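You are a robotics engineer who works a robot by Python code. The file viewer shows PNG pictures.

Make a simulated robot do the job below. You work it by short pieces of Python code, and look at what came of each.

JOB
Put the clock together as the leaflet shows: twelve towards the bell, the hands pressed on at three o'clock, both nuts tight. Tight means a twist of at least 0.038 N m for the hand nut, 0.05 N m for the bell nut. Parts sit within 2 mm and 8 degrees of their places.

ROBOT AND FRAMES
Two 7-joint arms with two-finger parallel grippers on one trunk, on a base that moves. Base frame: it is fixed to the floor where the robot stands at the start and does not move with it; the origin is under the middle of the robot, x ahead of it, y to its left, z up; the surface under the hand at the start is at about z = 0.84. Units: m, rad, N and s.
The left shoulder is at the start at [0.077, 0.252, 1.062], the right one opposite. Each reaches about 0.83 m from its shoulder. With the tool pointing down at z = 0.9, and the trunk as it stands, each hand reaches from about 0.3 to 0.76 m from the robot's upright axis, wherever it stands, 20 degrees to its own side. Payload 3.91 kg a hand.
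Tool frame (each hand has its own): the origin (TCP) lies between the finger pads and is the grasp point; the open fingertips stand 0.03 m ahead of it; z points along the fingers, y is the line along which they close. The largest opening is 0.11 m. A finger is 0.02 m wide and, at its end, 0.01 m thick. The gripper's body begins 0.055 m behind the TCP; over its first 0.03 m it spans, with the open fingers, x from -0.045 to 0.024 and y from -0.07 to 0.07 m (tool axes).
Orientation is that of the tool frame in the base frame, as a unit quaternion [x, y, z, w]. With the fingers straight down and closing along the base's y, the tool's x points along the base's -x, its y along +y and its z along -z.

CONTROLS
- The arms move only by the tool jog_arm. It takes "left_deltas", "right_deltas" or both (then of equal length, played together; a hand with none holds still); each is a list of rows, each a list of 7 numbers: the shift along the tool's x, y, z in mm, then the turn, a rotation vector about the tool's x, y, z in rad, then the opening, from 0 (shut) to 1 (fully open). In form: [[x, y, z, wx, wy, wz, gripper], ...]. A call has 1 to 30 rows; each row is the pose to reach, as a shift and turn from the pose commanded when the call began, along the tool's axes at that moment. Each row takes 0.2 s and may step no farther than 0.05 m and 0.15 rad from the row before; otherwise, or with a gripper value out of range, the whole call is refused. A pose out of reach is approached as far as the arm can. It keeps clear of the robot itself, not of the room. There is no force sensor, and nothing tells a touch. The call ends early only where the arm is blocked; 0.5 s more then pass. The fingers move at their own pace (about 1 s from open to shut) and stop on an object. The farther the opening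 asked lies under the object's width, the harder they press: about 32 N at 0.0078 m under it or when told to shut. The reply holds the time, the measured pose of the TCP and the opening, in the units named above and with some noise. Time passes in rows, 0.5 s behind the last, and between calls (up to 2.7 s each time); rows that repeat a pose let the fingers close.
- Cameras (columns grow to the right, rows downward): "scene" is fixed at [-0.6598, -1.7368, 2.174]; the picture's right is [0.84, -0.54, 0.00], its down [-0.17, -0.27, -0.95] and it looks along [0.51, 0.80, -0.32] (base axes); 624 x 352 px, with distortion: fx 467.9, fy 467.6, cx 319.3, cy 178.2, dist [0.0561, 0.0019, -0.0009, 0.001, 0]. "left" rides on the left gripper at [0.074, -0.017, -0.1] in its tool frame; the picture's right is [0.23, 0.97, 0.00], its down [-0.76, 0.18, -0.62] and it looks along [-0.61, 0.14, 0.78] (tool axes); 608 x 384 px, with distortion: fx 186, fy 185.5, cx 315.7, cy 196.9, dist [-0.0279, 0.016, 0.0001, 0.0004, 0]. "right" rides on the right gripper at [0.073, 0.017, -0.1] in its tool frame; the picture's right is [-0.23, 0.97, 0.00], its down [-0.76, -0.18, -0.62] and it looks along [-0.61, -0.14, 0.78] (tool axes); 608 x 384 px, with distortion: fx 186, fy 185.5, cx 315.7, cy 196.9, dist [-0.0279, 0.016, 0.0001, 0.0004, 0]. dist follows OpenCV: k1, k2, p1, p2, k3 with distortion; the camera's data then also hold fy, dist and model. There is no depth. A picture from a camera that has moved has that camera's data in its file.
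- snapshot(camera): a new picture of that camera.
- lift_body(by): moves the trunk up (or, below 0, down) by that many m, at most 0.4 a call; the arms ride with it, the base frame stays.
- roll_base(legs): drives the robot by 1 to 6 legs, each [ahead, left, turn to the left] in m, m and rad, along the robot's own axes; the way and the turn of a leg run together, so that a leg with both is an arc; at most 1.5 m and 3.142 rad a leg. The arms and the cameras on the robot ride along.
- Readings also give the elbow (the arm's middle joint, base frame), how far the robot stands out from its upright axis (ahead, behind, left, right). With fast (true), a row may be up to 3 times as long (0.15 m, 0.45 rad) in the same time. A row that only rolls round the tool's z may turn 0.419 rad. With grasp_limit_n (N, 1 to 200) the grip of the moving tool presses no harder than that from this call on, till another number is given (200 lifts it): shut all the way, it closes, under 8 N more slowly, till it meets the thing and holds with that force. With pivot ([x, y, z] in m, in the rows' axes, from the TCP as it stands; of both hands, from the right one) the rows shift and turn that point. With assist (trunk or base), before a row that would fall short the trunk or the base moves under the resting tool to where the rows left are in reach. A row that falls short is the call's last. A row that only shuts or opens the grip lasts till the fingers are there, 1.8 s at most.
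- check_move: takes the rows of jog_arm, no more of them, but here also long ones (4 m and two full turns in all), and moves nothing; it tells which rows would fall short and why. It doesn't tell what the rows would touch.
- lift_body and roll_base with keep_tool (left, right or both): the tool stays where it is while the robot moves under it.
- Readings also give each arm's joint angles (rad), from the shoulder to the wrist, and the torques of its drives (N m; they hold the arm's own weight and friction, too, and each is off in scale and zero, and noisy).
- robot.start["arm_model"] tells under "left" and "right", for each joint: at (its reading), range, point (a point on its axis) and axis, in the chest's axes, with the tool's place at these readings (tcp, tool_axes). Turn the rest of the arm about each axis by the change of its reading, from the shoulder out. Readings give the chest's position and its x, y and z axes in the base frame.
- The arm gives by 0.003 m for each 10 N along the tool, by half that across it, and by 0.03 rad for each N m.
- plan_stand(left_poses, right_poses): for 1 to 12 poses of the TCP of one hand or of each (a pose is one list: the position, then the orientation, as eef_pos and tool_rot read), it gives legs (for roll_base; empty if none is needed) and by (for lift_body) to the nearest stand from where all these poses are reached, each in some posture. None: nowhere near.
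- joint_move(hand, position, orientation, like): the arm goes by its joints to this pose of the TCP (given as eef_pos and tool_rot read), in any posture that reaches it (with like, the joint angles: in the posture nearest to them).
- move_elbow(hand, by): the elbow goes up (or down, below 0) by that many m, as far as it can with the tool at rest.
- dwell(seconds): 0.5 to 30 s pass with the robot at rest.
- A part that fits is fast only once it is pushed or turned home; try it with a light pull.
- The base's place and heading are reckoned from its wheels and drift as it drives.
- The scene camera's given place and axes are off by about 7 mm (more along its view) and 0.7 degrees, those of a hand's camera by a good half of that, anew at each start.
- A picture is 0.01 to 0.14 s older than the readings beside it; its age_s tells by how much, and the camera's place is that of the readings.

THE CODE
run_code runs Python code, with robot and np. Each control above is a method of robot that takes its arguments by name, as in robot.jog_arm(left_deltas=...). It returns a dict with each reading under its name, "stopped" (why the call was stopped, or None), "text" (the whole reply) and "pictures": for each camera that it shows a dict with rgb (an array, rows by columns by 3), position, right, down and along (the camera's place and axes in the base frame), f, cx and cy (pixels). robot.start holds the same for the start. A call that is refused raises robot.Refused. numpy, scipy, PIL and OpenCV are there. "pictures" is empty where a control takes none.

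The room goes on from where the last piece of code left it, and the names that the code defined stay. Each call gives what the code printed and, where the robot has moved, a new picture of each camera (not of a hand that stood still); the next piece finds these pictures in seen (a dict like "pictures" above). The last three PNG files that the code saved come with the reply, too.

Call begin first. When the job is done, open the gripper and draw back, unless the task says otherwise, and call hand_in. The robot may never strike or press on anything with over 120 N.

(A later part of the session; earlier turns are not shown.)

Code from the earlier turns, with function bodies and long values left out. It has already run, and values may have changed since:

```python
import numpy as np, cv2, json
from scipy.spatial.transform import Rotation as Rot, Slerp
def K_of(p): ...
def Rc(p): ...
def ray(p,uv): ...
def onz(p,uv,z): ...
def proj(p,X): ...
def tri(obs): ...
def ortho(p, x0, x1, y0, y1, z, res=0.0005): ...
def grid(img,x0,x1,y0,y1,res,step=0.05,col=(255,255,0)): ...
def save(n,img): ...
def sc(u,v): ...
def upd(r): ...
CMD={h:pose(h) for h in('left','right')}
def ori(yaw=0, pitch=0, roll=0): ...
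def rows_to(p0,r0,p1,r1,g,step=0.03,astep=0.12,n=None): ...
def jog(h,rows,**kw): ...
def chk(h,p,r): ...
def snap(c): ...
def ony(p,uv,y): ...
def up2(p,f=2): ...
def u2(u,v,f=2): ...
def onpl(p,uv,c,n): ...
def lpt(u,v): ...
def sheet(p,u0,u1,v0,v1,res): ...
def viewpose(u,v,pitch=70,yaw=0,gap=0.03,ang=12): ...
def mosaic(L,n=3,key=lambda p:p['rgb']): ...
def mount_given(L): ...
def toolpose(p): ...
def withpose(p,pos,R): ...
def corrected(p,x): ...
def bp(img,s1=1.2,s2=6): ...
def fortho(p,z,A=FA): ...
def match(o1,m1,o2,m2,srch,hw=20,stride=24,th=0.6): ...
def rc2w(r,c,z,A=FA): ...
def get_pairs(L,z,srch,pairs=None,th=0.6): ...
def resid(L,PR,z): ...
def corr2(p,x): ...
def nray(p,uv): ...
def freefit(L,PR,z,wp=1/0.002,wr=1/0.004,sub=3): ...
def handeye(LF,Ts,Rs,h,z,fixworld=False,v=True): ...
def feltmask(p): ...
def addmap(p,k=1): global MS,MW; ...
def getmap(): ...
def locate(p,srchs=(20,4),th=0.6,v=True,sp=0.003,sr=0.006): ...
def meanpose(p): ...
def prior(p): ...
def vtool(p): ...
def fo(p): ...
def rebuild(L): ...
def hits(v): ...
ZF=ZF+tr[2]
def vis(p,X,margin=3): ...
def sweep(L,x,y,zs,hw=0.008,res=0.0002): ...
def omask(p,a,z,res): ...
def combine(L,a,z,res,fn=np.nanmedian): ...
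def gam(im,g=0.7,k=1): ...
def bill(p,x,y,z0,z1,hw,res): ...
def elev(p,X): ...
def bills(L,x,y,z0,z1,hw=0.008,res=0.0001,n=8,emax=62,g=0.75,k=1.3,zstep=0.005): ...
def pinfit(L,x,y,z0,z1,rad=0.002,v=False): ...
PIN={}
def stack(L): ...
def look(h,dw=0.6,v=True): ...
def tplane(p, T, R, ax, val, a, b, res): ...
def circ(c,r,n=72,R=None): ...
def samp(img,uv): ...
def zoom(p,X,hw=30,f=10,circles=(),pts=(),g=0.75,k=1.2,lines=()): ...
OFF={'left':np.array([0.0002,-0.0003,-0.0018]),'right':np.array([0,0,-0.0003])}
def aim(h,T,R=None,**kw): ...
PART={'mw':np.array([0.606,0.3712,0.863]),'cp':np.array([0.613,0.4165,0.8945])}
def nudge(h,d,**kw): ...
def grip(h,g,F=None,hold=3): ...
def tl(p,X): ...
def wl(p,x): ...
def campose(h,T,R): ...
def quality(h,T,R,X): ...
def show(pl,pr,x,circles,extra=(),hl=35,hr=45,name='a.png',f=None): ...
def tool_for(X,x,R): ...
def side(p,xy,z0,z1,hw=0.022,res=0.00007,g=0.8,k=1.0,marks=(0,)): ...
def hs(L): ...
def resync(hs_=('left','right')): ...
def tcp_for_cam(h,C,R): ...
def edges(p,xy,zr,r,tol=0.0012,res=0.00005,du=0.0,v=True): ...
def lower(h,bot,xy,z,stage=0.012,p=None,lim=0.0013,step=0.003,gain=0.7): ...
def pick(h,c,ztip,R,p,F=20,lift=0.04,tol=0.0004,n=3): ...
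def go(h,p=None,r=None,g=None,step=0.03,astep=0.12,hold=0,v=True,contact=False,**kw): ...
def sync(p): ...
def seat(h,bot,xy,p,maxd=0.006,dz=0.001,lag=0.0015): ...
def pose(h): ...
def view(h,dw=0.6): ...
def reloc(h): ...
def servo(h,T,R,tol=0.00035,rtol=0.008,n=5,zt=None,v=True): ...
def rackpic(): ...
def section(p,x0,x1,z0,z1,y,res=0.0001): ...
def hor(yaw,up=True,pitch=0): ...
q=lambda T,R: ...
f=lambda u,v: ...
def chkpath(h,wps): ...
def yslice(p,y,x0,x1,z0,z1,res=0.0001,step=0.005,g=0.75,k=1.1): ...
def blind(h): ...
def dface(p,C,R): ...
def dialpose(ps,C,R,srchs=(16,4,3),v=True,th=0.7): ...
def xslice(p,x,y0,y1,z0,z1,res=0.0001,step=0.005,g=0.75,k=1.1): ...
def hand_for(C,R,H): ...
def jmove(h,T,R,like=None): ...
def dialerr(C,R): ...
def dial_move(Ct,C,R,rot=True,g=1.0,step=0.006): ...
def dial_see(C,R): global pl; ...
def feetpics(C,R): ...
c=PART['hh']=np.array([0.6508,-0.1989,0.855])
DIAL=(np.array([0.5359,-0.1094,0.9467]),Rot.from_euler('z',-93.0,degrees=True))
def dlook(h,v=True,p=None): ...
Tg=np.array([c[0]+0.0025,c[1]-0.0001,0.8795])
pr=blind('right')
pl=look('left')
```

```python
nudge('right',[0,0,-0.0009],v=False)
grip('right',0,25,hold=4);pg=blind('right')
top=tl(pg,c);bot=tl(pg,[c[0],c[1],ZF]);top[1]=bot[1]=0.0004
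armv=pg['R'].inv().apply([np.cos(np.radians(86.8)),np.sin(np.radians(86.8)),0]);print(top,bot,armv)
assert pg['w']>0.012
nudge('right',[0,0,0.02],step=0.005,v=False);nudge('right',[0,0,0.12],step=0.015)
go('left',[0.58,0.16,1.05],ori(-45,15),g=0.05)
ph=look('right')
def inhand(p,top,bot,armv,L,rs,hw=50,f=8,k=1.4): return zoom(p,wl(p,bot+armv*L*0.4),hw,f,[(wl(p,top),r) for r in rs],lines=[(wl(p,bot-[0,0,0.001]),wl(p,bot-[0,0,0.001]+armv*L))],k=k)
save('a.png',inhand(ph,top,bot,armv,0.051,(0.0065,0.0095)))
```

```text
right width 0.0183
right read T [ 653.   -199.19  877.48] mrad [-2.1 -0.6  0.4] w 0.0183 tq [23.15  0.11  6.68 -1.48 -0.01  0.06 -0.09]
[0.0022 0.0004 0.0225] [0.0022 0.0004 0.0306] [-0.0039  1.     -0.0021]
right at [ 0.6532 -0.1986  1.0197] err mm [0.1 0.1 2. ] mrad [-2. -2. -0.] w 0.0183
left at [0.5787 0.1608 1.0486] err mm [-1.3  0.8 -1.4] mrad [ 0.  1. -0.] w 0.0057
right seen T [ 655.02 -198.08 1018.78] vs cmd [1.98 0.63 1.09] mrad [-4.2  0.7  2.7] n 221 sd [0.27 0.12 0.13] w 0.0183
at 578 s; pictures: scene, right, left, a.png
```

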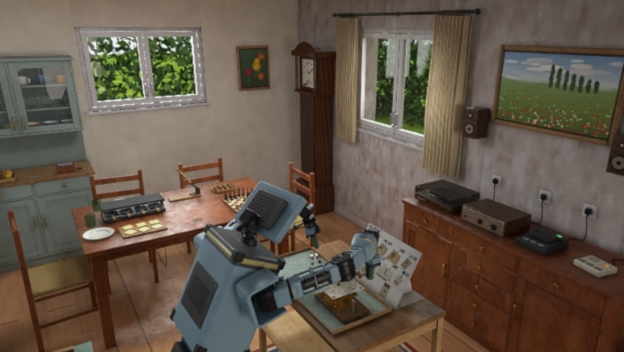

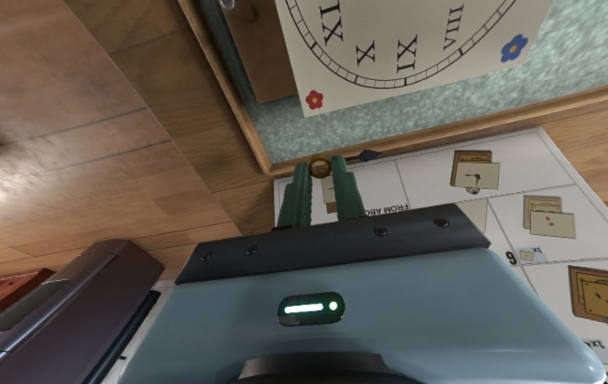

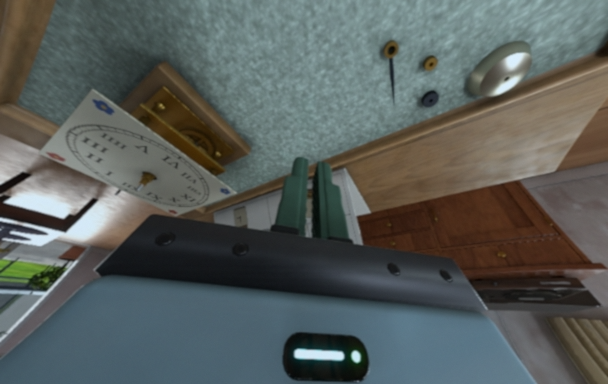

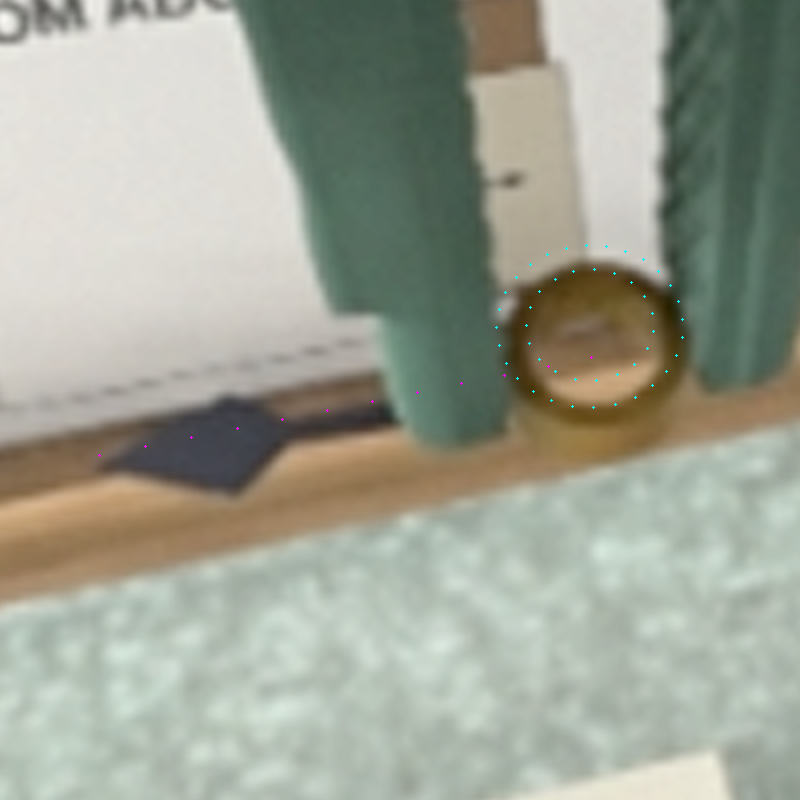

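```python
OFF['right']=np.array([0.001,0.0005,0.001])
aim('right',[*PIN['c'],1.04],ori(-3))
for y in(-90,-180,-273): 
    print(chk('right',[*PIN['c'],1.04],ori(y)));aim('right',[*PIN['c'],1.04],ori(y),astep=0.14)
RHH=ori(-273)
Tg=tool_for([*PIN['c'],0.981],bot,RHH)
aim('right',Tg,RHH,step=0.01)
VL=(np.array([0.598,0.045,0.975]),ori(-16,0,-33));print(chk('left',*VL),quality('left',*VL,np.array([*PIN['c'],0.965])))
go('left',VL[0]+[0,0.05,0.03],VL[1]);go('left',*VL,step=0.02)
pr=look('right');pl=look('left');dlook('right',p=pr);dlook('left',p=pl)
def both(pa,pb,top,rs,ha=30,hb=30,extra=()):
    cs=[(wl(pa,top),r) for r in rs]+list(extra)
    return hs([zoom(pa,wl(pa,top),ha,660//(2*ha),cs,k=1.4),zoom(pb,wl(pa,top),hb,660//(2*hb),cs,k=1.4)])
save('a.png',both(pr,pl,top,(0.0065,0.0095),extra=[([*PIN['c'],0.9655],0.004,(255,0,255)),([*PIN['c'],0.9555],0.0065,(255,0,255))]))
```

```text
right at [ 0.5363 -0.1103  1.0399] err mm [ 1.5 -0.9  0.9] mrad [-2.  0. -0.] w 0.0183
every row is in reach
right at [ 0.5348 -0.1101  1.0403] err mm [-0.  -0.6  1.3] mrad [ 1.  4. -6.] w 0.0183
every row is in reach
right at [ 0.5355 -0.111   1.0403] err mm [ 0.7 -1.5  1.3] mrad [ 0.  2. -5.] w 0.0183
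every row is in reach
right at [ 0.5352 -0.1086  1.0401] err mm [0.4 0.9 1.1] mrad [ 4. -2. -1.] w 0.0183
right at [ 0.536  -0.1073  1.0113] err mm [ 0.7 -0.1  0.7] mrad [ 4. -2. -1.] w 0.0183
every row is in reach uv [174.  88.] px/mm across 1.33 up 1.19 elev 25 az -91
left at [0.5962 0.0958 1.0053] err mm [-1.8  0.8  0.3] mrad [2. 6. 1.] w 0.0057
left at [0.5973 0.045  0.9745] err mm [-0.7  0.  -0.5] mrad [ 3.  3. -1.] w 0.0057
right seen T [ 537.49 -107.84 1012.47] vs cmd [ 2.14 -0.59  1.84] mrad [ 2.9 -0.3 -0.7] n 28 sd [1.04 1.19 1.34] w 0.0183
left seen T [598.65  45.47 974.91] vs cmd [ 0.65  0.47 -0.09] mrad [ 2.   2.2 -1.5] n 696 sd [0.08 0.07 0.02] w 0.0057
right by dial T [ 537.65 -107.83 1011.21] vs cmd [ 2.3  -0.59  0.59] mrad [ 4.8 -0.6 -0. ] w 0.0183
left by dial T [598.68  45.43 975.26] vs cmd [0.68 0.43 0.26] mrad [ 3.5  4.7 -1.3] w 0.0057
at 593 s; pictures: scene, right, left, a.png
```

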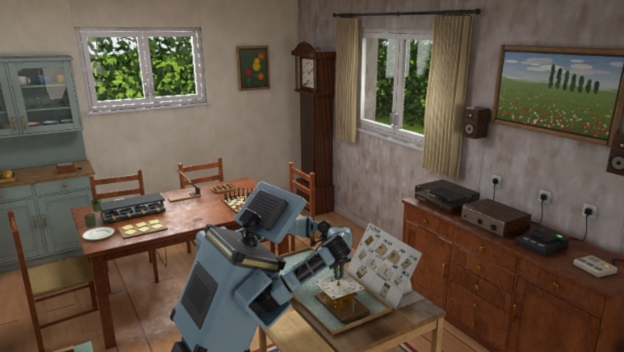

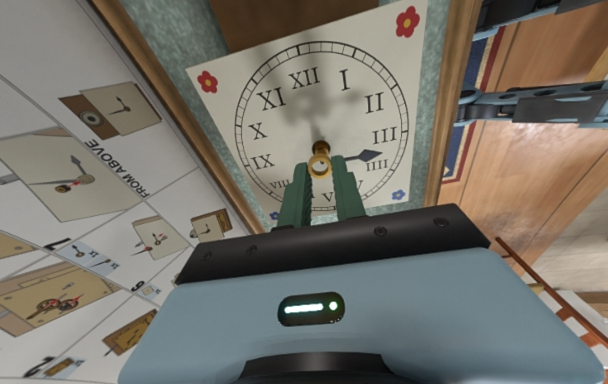

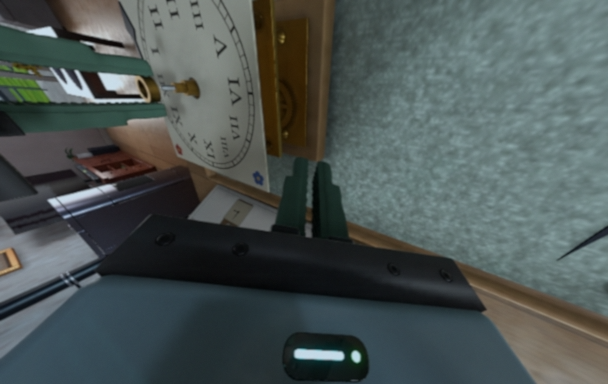

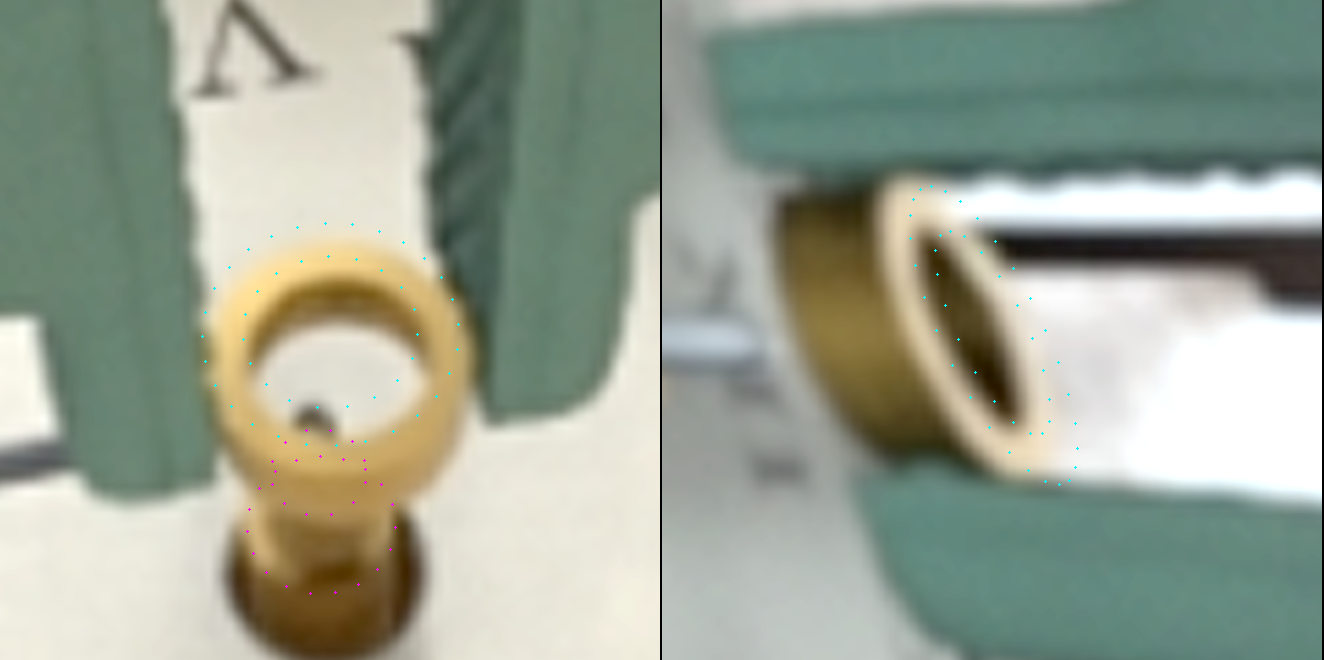

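```python
def cfit(ps,c,rs,R=None,rng=0.002,free=(1,1,1),skip=None,v=True):
    c=np.array(c,float);G=[]
    for p in ps:
        g=cv2.GaussianBlur(np.sqrt(p['rgb'].astype(np.float32)),(0,0),0.5)
        G.append((cv2.Sobel(g,cv2.CV_32F,1,0),cv2.Sobel(g,cv2.CV_32F,0,1)))
    def score(c,Rr):
        s_=0
        for p,(gx,gy) in zip(ps,G):
            for r,dz in rs:
                X,u=circ(c+(Rr or Rot.identity()).apply([0,0,dz]),r,48,Rr);uv=proj(p,X);t=np.roll(uv,-1,0)-np.roll(uv,1,0);n=np.c_[t[:,1],-t[:,0]];L=np.linalg.norm(n,axis=1);n/=L[:,None]
                val=np.linalg.norm(samp(gx,uv)*n[:,:1]+samp(gy,uv)*n[:,1:],axis=1)
                ok=np.ones(48,bool) if skip is None else abs(u@skip)<0.9
                s_+=np.sqrt(val[ok]+0.5).mean()
        return s_
    from scipy.optimize import minimize
    ax=[np.arange(-rng,rng+1e-9,0.001) if f_ else [0] for f_ in free]
    best=max(([a,b,d] for a in ax[0] for b in ax[1] for d in ax[2]),key=lambda d:score(c+d,R));idx=[i for i in range(3) if free[i]]
    def full(x): d=np.zeros(3);d[idx]=x;return d
    x0=np.array(best)[idx]
    so=minimize(lambda x:-score(c+full(x),R),x0,method='Nelder-Mead',options=dict(initial_simplex=np.vstack([x0,x0+0.0004*np.eye(len(idx))]),xatol=2e-5,fatol=1e-4))
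    if v: print('fit shift',np.round(full(so.x)*1000,2),'->',np.round((c+full(so.x))*1000,2))
    return c+full(so.x)
pr=dlook('right',p=pr);pl=dlook('left',p=pl)
cw=cfit([pr,pl],wl(pr,top),[(0.0066,0),(0.0095,0)],rng=0.003)
top=tl(pr,cw);bot=top+[0,0,0.008];print(top*1000)
save('a.png',both(pr,pl,top,(0.0066,0.0095),extra=[(cw-[0,0,0.008],0.0095,(255,0,0)),([*PIN['c'],0.9555],0.0065,(255,0,255))]))
mk=(0,-0.002,0.002,-0.0065,0.0065)
save('b.png',hs([side(pl,PIN['c'],0.94,0.995,marks=mk,hw=0.016,res=0.00007,k=1.4),side(pr,PIN['c'],0.925,1.005,marks=mk,hw=0.016,res=0.0001,k=1.2)]))
edges(pl,PIN['c'],(0.948,0.951),0.0065);edges(pl,PIN['c'],(0.959,0.962),0.004);edges(pl,PIN['c'],(0.969,0.973),0.002,0.0008)
```

```text
right by dial T [ 537.65 -107.83 1011.21] vs cmd [ 2.3  -0.59  0.59] mrad [ 4.8 -0.6 -0. ] w 0.0183
left by dial T [598.68  45.43 975.26] vs cmd [0.68 0.43 0.26] mrad [ 3.5  4.7 -1.3] w 0.0057
fit shift [ 0.18 -1.85 -0.65] -> [ 537.34 -111.78  988.08]
[ 4.0694  0.1192 23.1135]
z 948-951 centre 0.26 width 13.53 u [-0.9999  0.0168]
z 959-962 centre 0.16 width 7.92 u [-0.9999  0.0168]
z 969-973 centre -0.08 width 2.86 u [-0.9999  0.0168]
at 593 s; pictures: a.png, b.png
```

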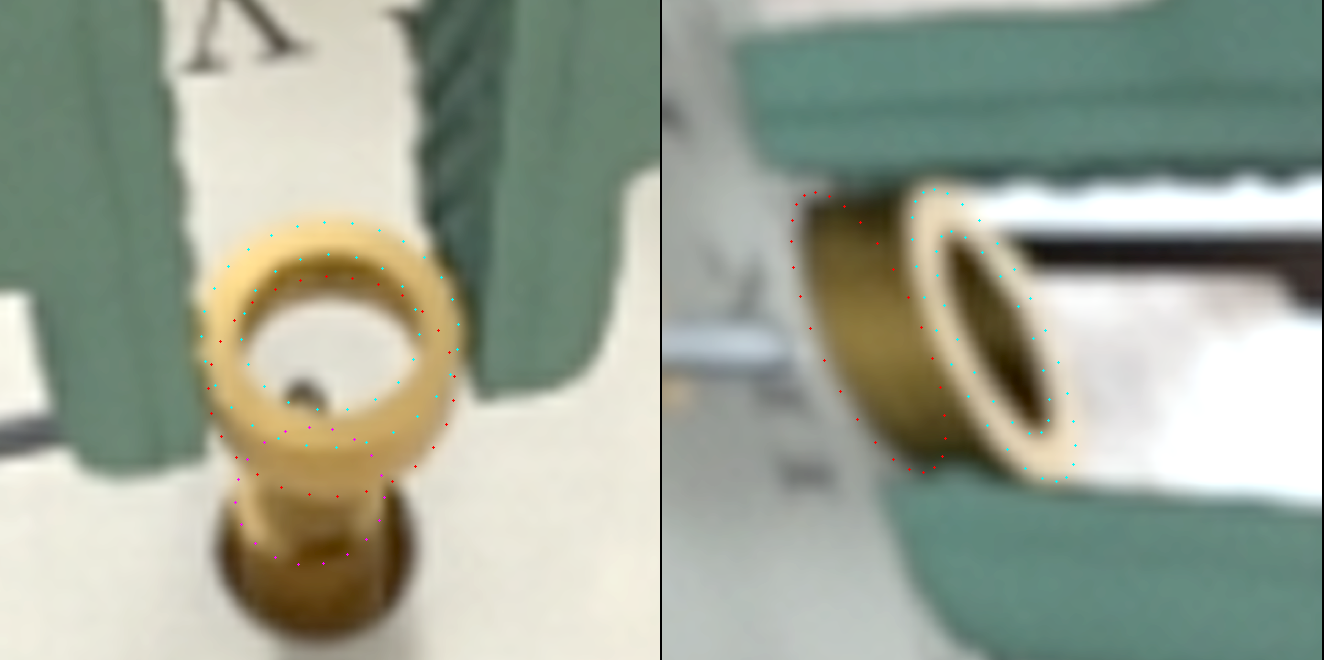

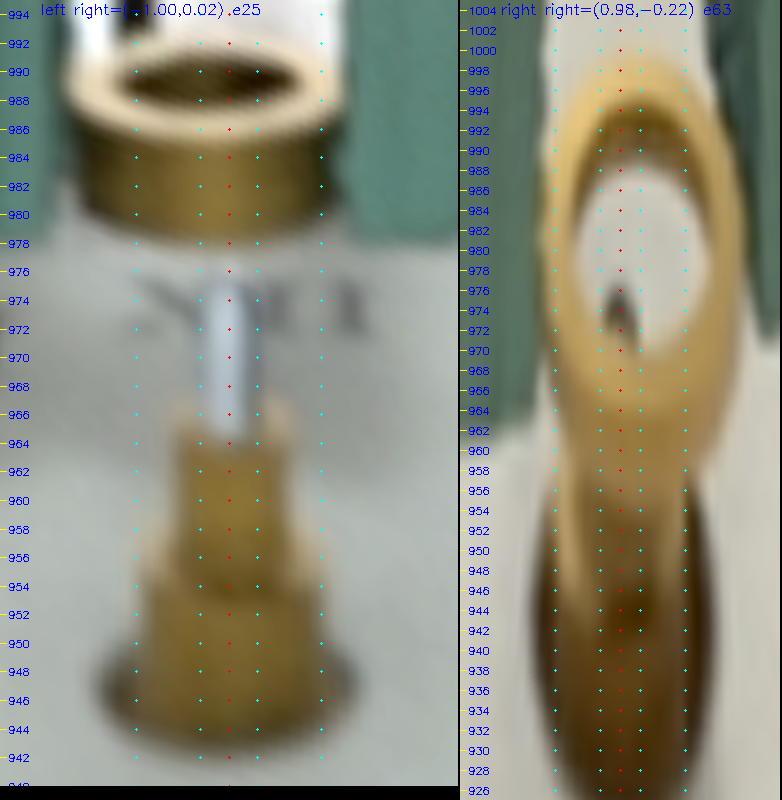

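```python
AX=np.array([0.5357,-0.1091])
def dservo(h,T,R,tol=0.00035,rtol=0.008,n=5,zt=0.001):
    T=np.array(T,float)
    for i in range(n):
        p=dlook(h,v=False);e=T-p['T'];er=R*p['R'].inv()
        print('   ',h,'off',np.round(-e*1000,2),np.round(-er.as_rotvec()*1000,1))
        if (np.linalg.norm(e[:2])<tol and abs(e[2])<zt and er.magnitude()<rtol) or i==n-1: return p
        g=0.55 if np.linalg.norm(e)<0.0016 else 0.9
        go(h,CMD[h][0]+e*g,(Rot.from_rotvec(er.as_rotvec()*0.7)*CMD[h][1]) if er.magnitude()>rtol else None,v=False,step=0.005)
Tg=tool_for([*AX,0.9575],bot,RHH)
nudge('right',(Tg-pr['T'])*[1,1,0],v=False);nudge('right',[0,0,Tg[2]-pr['T'][2]+0.002],step=0.005,v=False)
pr=dservo('right',Tg,RHH)
pl=dlook('left');cw=cfit([pr,pl],wl(pr,top),[(0.0066,0),(0.0095,0)],rng=0.001);print((cw[:2]-AX)*1000)
mk=(0,-0.0065,0.0065,-0.0095,0.0095)
def dtop(p,z,hw=0.095,res=0.0003):
    a=(AX[0]-hw,AX[0]+hw,AX[1]-hw,AX[1]+hw);im=gam(ortho(p,*a,z,res),0.9,1.1)
    for k in range(4):
        d=np.array([np.cos(np.radians(-93-90*k)),np.sin(np.radians(-93-90*k))])
        for r_ in np.arange(0.012,hw,0.004): q=AX+d*r_;cv2.circle(im,(int(round((a[3]-q[1])/res)),int(round((a[1]-q[0])/res))),1,(255,0,0),-1)
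    return im
save('a.png',hs([side(pl,AX,0.938,0.98,marks=mk,hw=0.016,res=0.00007,k=1.4),zoom(pr,cw,30,10,[(cw,0.0066),(cw,0.0095),([*AX,0.9555],0.0065,(255,0,255)),([*AX,0.9655],0.004,(255,0,0))]),dtop(pr,cw[2]-0.007,0.06,0.0002)]))
```

```text
right off [-2.13  1.17  2.11] [ 3.8 -0.5  0.4]
    right off [ 0.5  -0.53  0.17] [ 4.2 -0.3 -0.4]
    right off [ 0.48 -0.49  0.18] [ 4.2 -0.3 -0.2]
    right off [ 0.45 -0.47  0.16] [ 4.3 -0.6 -0.1]
    right off [ 0.45 -0.48  0.15] [ 4.5 -0.5 -0. ]
left by dial T [598.61  45.42 975.29] vs cmd [0.61 0.42 0.29] mrad [ 3.6  4.4 -0.9] w 0.0057
fit shift [-0.13 -0.03  0.01] -> [ 536.02 -109.51  965.64]
[ 0.3244 -0.4053]
at 600 s; pictures: scene, right, a.png
```

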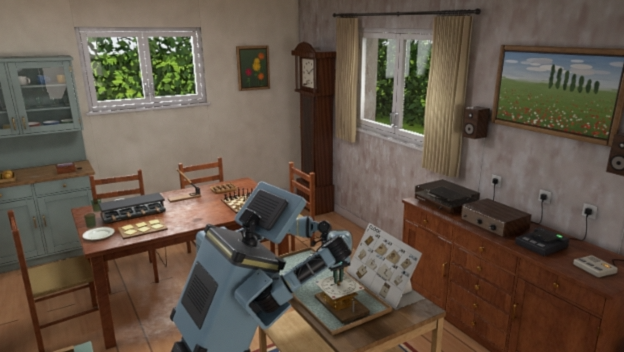

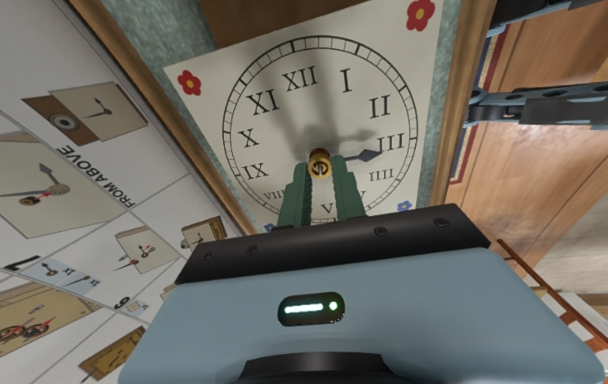

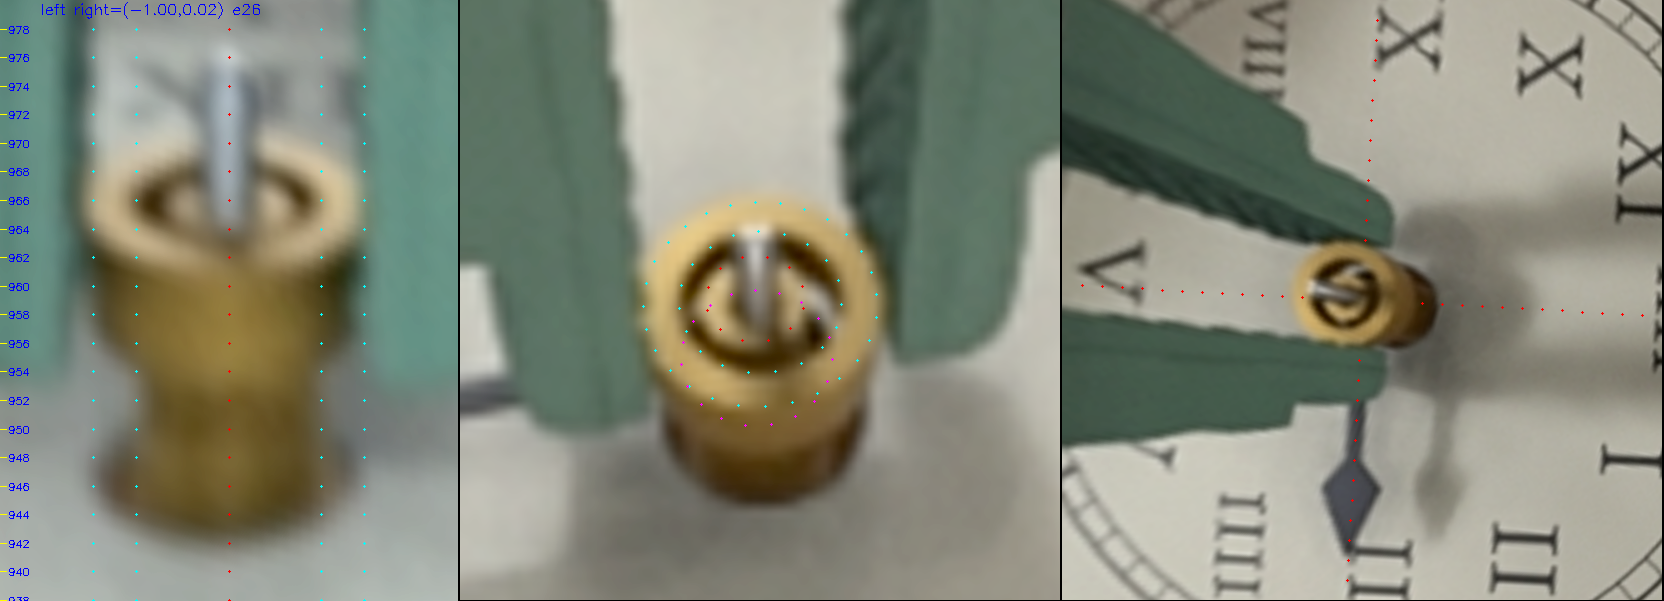

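```python
def press(h,other,top,H,steps,dz=0.0015,xy=None,rs=None,maxlag=0.006):
    global pr,pl
    p=dlook(h,v=False);z0=p['T'][2];c0=CMD[h][0][2];t0=p['tq']
    for k in range(steps):
        d=np.zeros(3);d[2]=-dz
        if xy is not None and k==0: d[:2]=xy
        nudge(h,d,step=0.0007,v=False,contact=True);p=dlook(h,v=False);lag=(c0-CMD[h][0][2])-(z0-p['T'][2])
        print('top',np.round((wl(p,top)-[*AX,0])*1000,2),'lag %.2f'%(lag*1000),'dtq',np.round(p['tq']-t0,1),'w',p['w'])
        if lag>maxlag: break
    return p
grip('right',0,200,hold=1)
pr=press('right','left',top,0.008,4,xy=[0.0003,-0.0003],maxlag=0.002)
pl=dlook('left');cw=cfit([pr,pl],wl(pr,top),[(0.0066,0),(0.0095,0)],rng=0.001)
save('a.png',hs([side(pl,AX,0.938,0.98,marks=mk,hw=0.016,res=0.00007,k=1.4),zoom(pr,cw,30,10,[(wl(pr,top),0.0066),(wl(pr,top),0.0095)])]))
```

```text
right width 0.0183
top [  1.3   -0.86 963.9 ] lag -0.22 dtq [-0.7  0.2 -0.1  0.  -0.1 -0.1  0.1] w 0.0183
top [  1.45  -0.54 963.89] lag 1.27 dtq [-1.4 -0.1 -0.4  0.9 -0.  -0.1  0. ] w 0.0183
top [  1.34  -0.42 963.84] lag 2.73 dtq [-2.6 -0.4 -1.2  1.4 -0.1 -0.2  0. ] w 0.0183
left by dial T [598.27  45.4  975.52] vs cmd [0.27 0.4  0.52] mrad [ 3.9  4.5 -1.3] w 0.0057
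fit shift [-0.31  0.14  0.16] -> [ 536.73 -109.38  964.  ]
at 605 s; pictures: scene, a.png
```

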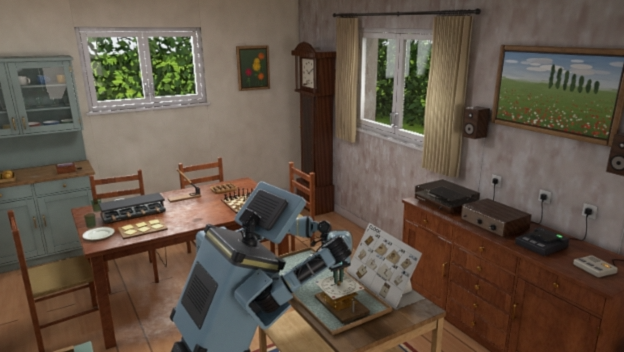

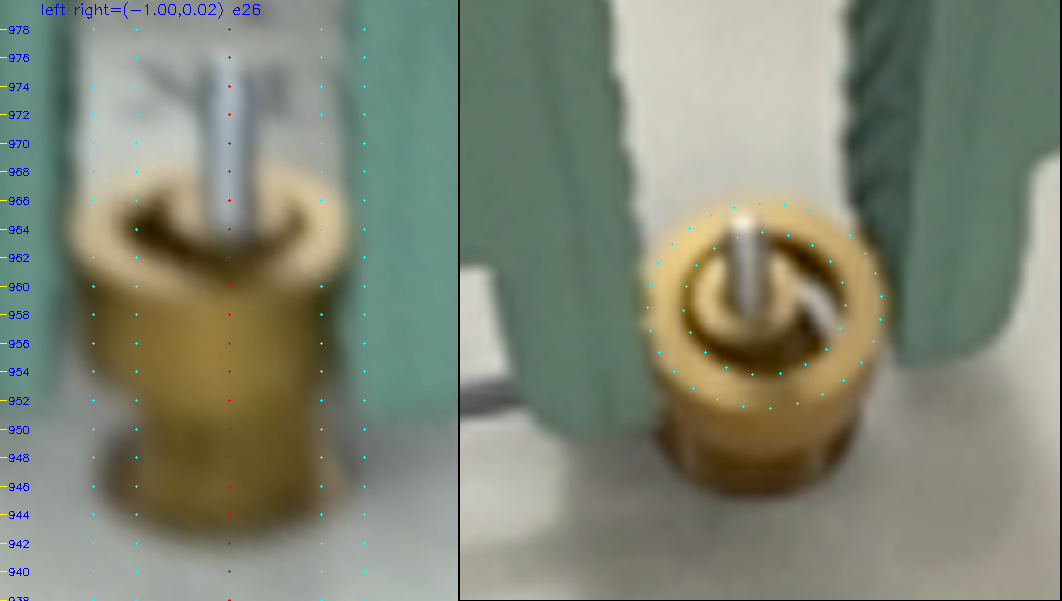

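```python
def st(h,top):
    p=dlook(h,v=False);print('top',np.round((wl(p,top)-[*AX,0])*1000,2),'vs cmd',np.round((p['T']-CMD[h][0])*1000,2),'tq',p['tq'],'w',p['w']);return p
top=top+[0,0.0002,0];bot=top+[0,0,0.008]
nudge('right',[0,0,0.002],v=False,contact=True);pr=st('right',top)
e=AX-wl(pr,top)[:2]
nudge('right',[*e,0],step=0.0004,v=False,contact=True);pr=st('right',top)
```

```text
top [  1.13  -0.46 963.88] vs cmd [ 2.18 -0.65  1.67] tq [19.03  1.13  6.98 -3.52 -0.11  0.06 -0.08] w 0.0183
top [  0.3    0.08 963.94] vs cmd [ 2.49 -0.56  1.73] tq [19.41  0.82  6.99 -3.8  -0.04  0.   -0.16] w 0.0183
at 608 s; pictures: scene
```

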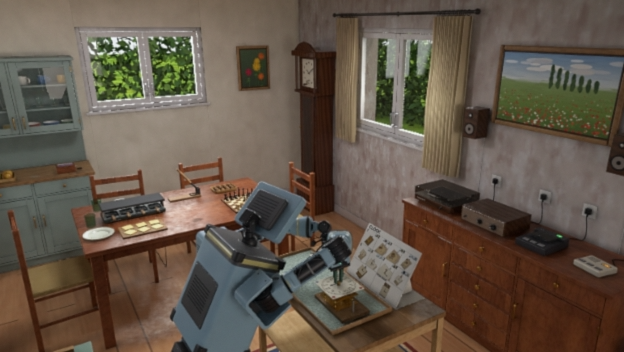

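```python
nudge('right',[-0.0004,0,-0.0012],step=0.0004,v=False,contact=True);pr=st('right',top)
nudge('right',[0,0,-0.0015],step=0.0005,v=False,contact=True);pr=st('right',top)
pl=dlook('left')
save('a.png',hs([side(pl,AX,0.938,0.98,marks=mk,hw=0.016,res=0.00007,k=1.4),zoom(pr,wl(pr,top),30,10,[(wl(pr,top),0.0066),(wl(pr,top),0.0095)])]))
```

```text
top [ -0.44   0.6  961.83] vs cmd [ 2.15 -0.03  0.82] tq [19.46  0.52  7.29 -3.54  0.    0.05 -0.12] w 0.0183
top [ -0.36   0.54 960.81] vs cmd [ 2.23 -0.09  1.29] tq [19.46  0.76  7.31 -3.61  0.02  0.09 -0.12] w 0.0183
left by dial T [598.63  45.41 975.27] vs cmd [0.63 0.41 0.27] mrad [ 3.5  4.5 -1.1] w 0.0057
at 612 s; pictures: scene, right, a.png
```

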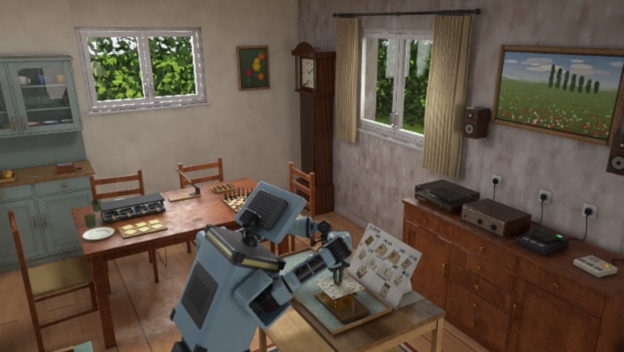

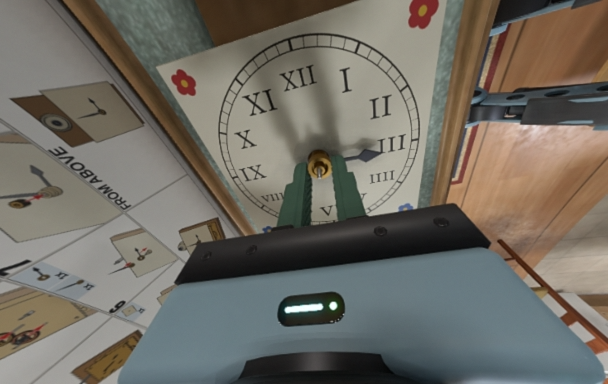

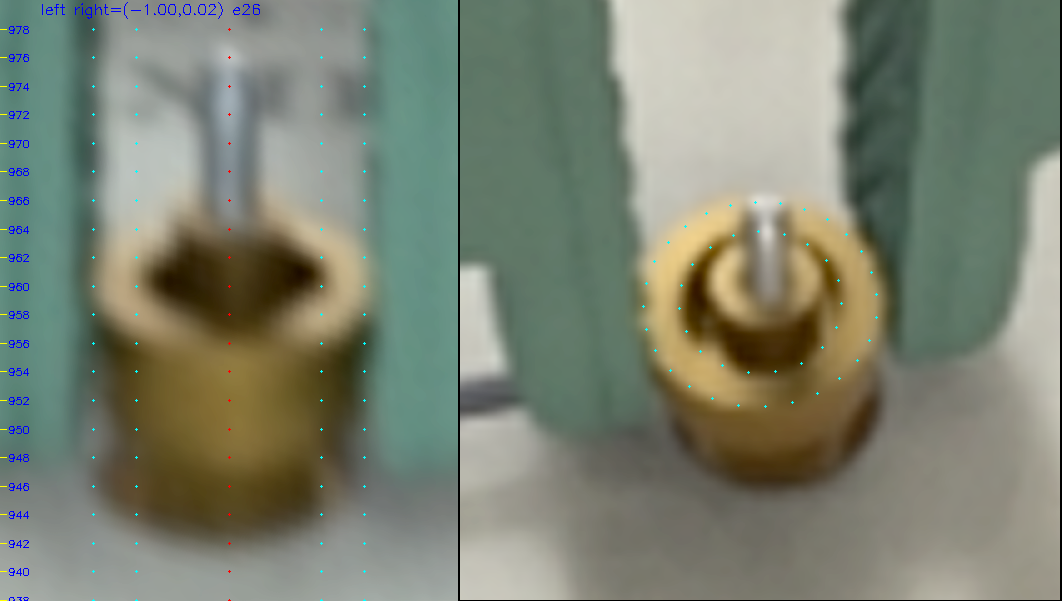

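```python
import inspect
print(st('right',top))
print(pose('right'),pose('left'))
```

```text
top [ -0.35   0.58 960.79] vs cmd [ 2.24 -0.04  1.27] tq [19.54  1.14  6.95 -3.51 -0.02 -0.04 -0.05] w 0.0183
{'position': array([ 0.517 , -0.1822,  1.0937]), 'right': array([-0.9604,  0.2788, -0.0021]), 'down': array([0.2168, 0.7516, 0.623 ]), 'along': array([ 0.1752,  0.5978, -0.7822]), 'f': 186.0, 'cx': 315.7, 'cy': 196.9, 'fy': 185.5, 'dist': array([-0.0279,  0.016 ,  0.0001,  0.0004,  0.    ]), 'model': 'radial', 'age_s': 0.108, 'rgb': array([[[121, 119, 115],
        [121, 117, 114],
        [122, 119, 115],
        ...,
        [125,  88,  62],
        [121,  85,  59],
        [119,  84,  58]],

       [[120, 119, 114],
        [121, 119, 115],
        [121, 118, 114],
        ...,
        [122,  85,  59],
        [120,  84,  58],
        [119,  83,  57]],

       [[120, 119, 115],
        [121, 119, 115],
        [121, 119, 115],
        ...,
        [121,  85,  59],
        [120,  84,  58],
        [118,  83,  57]],

       ...,

       [[160, 159, 156],
        [160, 159, 156],
        [160, 158, 156],
        ...,
        [154,  99,  72],
        [158,  95,  60],
        [161,  96,  58]],

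       [[161, 159, 156],
        [162, 160, 158],
        [161, 159, 156],
        ...,
        [158,  98,  67],
        [163,  99,  62],
        [161,  96,  57]],

       [[161, 158, 156],
        [160, 158, 155],
        [159, 158, 155],
        ...,
        [154,  92,  60],
        [163,  99,  62],
        [167, 102,  64]]], shape=(384, 608, 3), dtype=uint8), 'tcp': array([ 0.5338, -0.1045,  0.9844]), 'q': array([-0.6879,  0.7258,  0.001 ,  0.002 ]), 'h': 'right', 'j': array([ 2.553,  0.26 , -2.197,  1.546, -1.014,  1.162,  2.63 ]), 'w': 0.0183, 'cmd': (array([ 0.5336, -0.1045,  0.9826]), Rotation.from_matrix(array([[-0.0523, -0.9986,  0.    ],
                            [-0.9986,  0.0523, -0.    ],
                            [ 0.    ,  0.    , -1.    ]]))), 'tq': array([19.54,  1.14,  6.95, -3.51, -0.02, -0.04, -0.05]), 'raw': {'position': array([ 0.5148, -0.1754,  1.0828]), 'right': array([-0.9599,  0.2804, -0.001 ]), 'down': array([0.2184, 0.7498, 0.6245]), 'along': array([ 0.1759,  0.5992, -0.781 ]), 'f': 186.0, 'cx': 315.7, 'cy': 196.9, 'fy': 185.5, 'dist': array([-0.0279,  0.016 ,  0.0001,  0.0004,  0.    ]), 'model': 'radial', 'age_s': 0.108, 'rgb': array([[[121, 119, 115],
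        [121, 117, 114],
        [122, 119, 115],
        ...,
        [125,  88,  62],
        [121,  85,  59],
        [119,  84,  58]],

       [[120, 119, 114],
        [121, 119, 115],
        [121, 118, 114],
        ...,
        [122,  85,  59],
        [120,  84,  58],
        [119,  83,  57]],

       [[120, 119, 115],
        [121, 119, 115],
        [121, 119, 115],
        ...,
        [121,  85,  59],
        [120,  84,  58],
        [118,  83,  57]],

       ...,

       [[160, 159, 156],
        [160, 159, 156],
        [160, 158, 156],
        ...,
        [154,  99,  72],
        [158,  95,  60],
        [161,  96,  58]],

       [[161, 159, 156],
        [162, 160, 158],
        [161, 159, 156],
        ...,
        [158,  98,  67],
        [163,  99,  62],
        [161,  96,  57]],

       [[161, 158, 156],
        [160, 158, 155],
        [159, 158, 155],
        ...,
        [154,  92,  60],
        [163,  99,  62],
        [167, 102,  64]]], shape=(384, 608, 3), dtype=uint8), 'tcp': array([ 0.5338, -0.1045,  0.9844]), 'q': array([-0.6879,  0.7258,  0.001 ,  0.002 ]), 'h': 'right', 'j': array([ 2.553,  0.26 , -2.197,  1.546, -1.014,  1.162,  2.63 ]), 'w': 0.0183, 'cmd': (array([ 0.5336, -0.1045,  0.9826]), Rotation.from_matrix(array([[-0.0523, -0.9986,  0.    ],
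                            [-0.9986,  0.0523, -0.    ],
                            [ 0.    ,  0.    , -1.    ]]))), 'tq': array([19.54,  1.14,  6.95, -3.51, -0.02, -0.04, -0.05])}, 'T': array([ 0.5359, -0.1046,  0.9839]), 'R': Rotation.from_matrix(array([[-0.0527, -0.9986,  0.0002],
                            [-0.9986,  0.0527,  0.0041],
                            [-0.0041, -0.    , -1.    ]])), 'n': -1}
(array([ 0.5338, -0.1045,  0.9844]), Rotation.from_matrix(array([[-0.0536, -0.9986,  0.0015],
                            [-0.9986,  0.0536,  0.0042],
                            [-0.0043, -0.0013, -1.    ]]))) (array([0.5984, 0.0456, 0.9742]), Rotation.from_matrix(array([[-0.961 ,  0.2301, -0.1533],
                            [ 0.2764,  0.8077, -0.5208],
                            [ 0.004 , -0.5428, -0.8398]])))
at 612 s; pictures: scene
```

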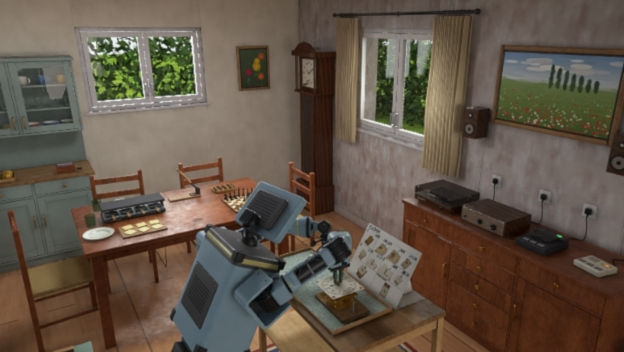

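```python
pr=press('right','left',top,0.008,4,maxlag=0.004)
pl=dlook('left')
save('a.png',hs([side(pl,AX,0.942,0.985),side(pr,AX,0.942,0.985)]))
```

```text
top [ -0.34   0.58 959.72] lag 0.45 dtq [-0.1 -0.   0.  -0.5  0.1 -0.1 -0.2] w 0.0183
top [ -1.13   0.56 957.02] lag -0.76 dtq [-0.2  0.1 -0.5 -0.1 -0.  -0.1 -0.1] w 0.0183
top [ -1.13   0.59 955.87] lag -0.40 dtq [ 0.1  0.2  0.  -0.1  0.1 -0.1 -0.1] w 0.0183
top [ -0.65   0.31 955.7 ] lag 0.92 dtq [-2.4 -1.2 -0.9  1.5  0.5 -0.2 -0. ] w 0.0183
left by dial T [598.55  45.27 975.3 ] vs cmd [0.55 0.27 0.3 ] mrad [ 3.6  4.6 -1.1] w 0.0057
at 619 s; pictures: scene, right, a.png
```

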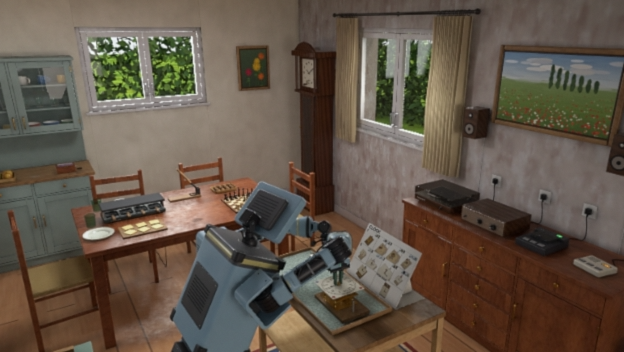

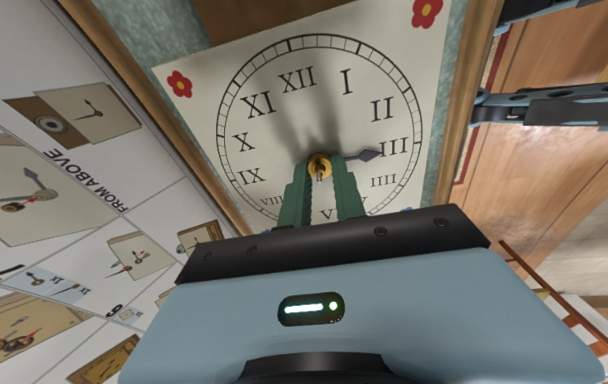

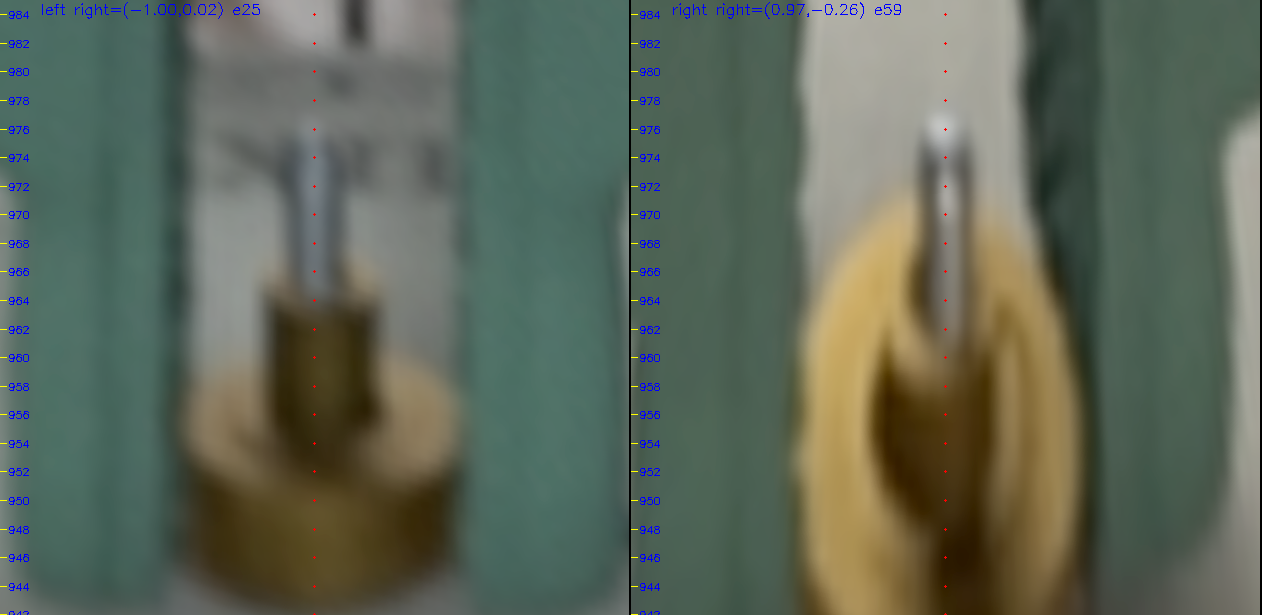

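```python
pr=press('right','left',top,0.008,3,dz=0.0015,maxlag=0.006)
pl=dlook('left')
save('a.png',hs([side(pl,AX,0.942,0.985),side(pr,AX,0.942,0.985)]))
```

```text
top [ -0.66   0.36 955.64] lag 1.46 dtq [-0.7 -0.  -0.1  0.4 -0.  -0.1 -0.1] w 0.0183
top [ -0.65   0.35 955.62] lag 2.94 dtq [-1.1  0.3 -0.7 -0.  -0.4 -0.2 -0. ] w 0.0183
right at [ 0.5339 -0.1054  0.9782] err mm [ 0.3 -0.9  6.1] mrad [-0. -3. -1.] w 0.0183
top [ -0.65   0.36 955.61] lag 4.43 dtq [-3.5 -0.4 -1.8  0.2 -0.4 -0.3 -0. ] w 0.0183
left by dial T [597.97  45.29 975.72] vs cmd [-0.03  0.29  0.72] mrad [ 3.7  4.2 -1.4] w 0.0057
at 624 s; pictures: scene, a.png
```

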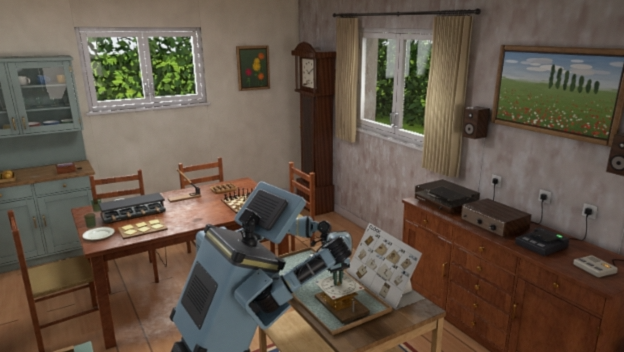

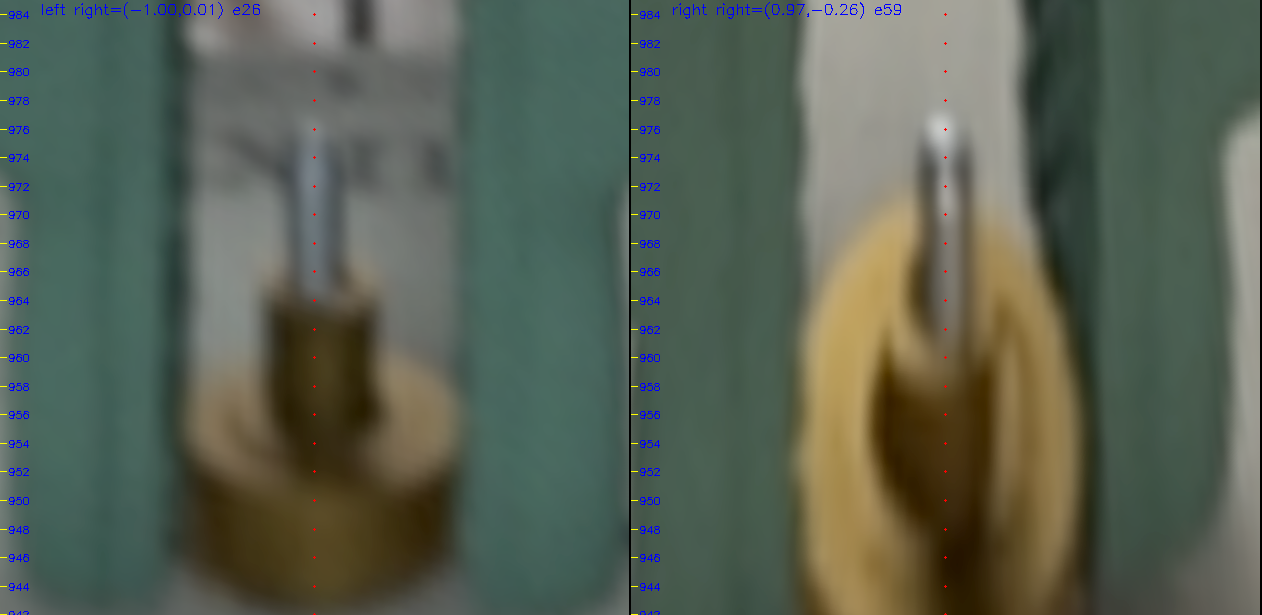

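```python
nudge('right',[0,0,0.0055],step=0.0015,v=False,contact=True);pr=st('right',top)
for k in range(3):
    nudge('right',[0,0,0.001],step=0.0007,v=False,contact=True);pr=st('right',top)
    if wl(pr,top)[2]>0.9566: break
pl=dlook('left')
save('a.png',hs([side(pl,AX,0.942,0.985),side(pr,AX,0.942,0.985)]))
```

```text
top [ -0.25   0.13 955.95] vs cmd [ 2.29 -0.48  1.43] tq [17.94  0.44  6.32 -3.31  0.14  0.   -0.1 ] w 0.0183
top [ -0.05  -0.01 956.19] vs cmd [ 2.5  -0.64  0.68] tq [18.79  0.52  6.77 -3.24  0.19  0.03 -0.12] w 0.0183
top [ -0.04  -0.01 956.21] vs cmd [ 2.53 -0.64 -0.31] tq [20.59  1.55  7.49 -4.57 -0.13  0.05 -0.05] w 0.0183
top [ -0.57   0.73 958.32] vs cmd [2.02 0.1  0.8 ] tq [19.15  0.44  7.28 -4.03 -0.05  0.07 -0.04] w 0.0183
left by dial T [598.69  45.28 975.26] vs cmd [0.69 0.28 0.26] mrad [ 3.5  4.7 -1.4] w 0.0057
at 630 s; pictures: scene, a.png
```

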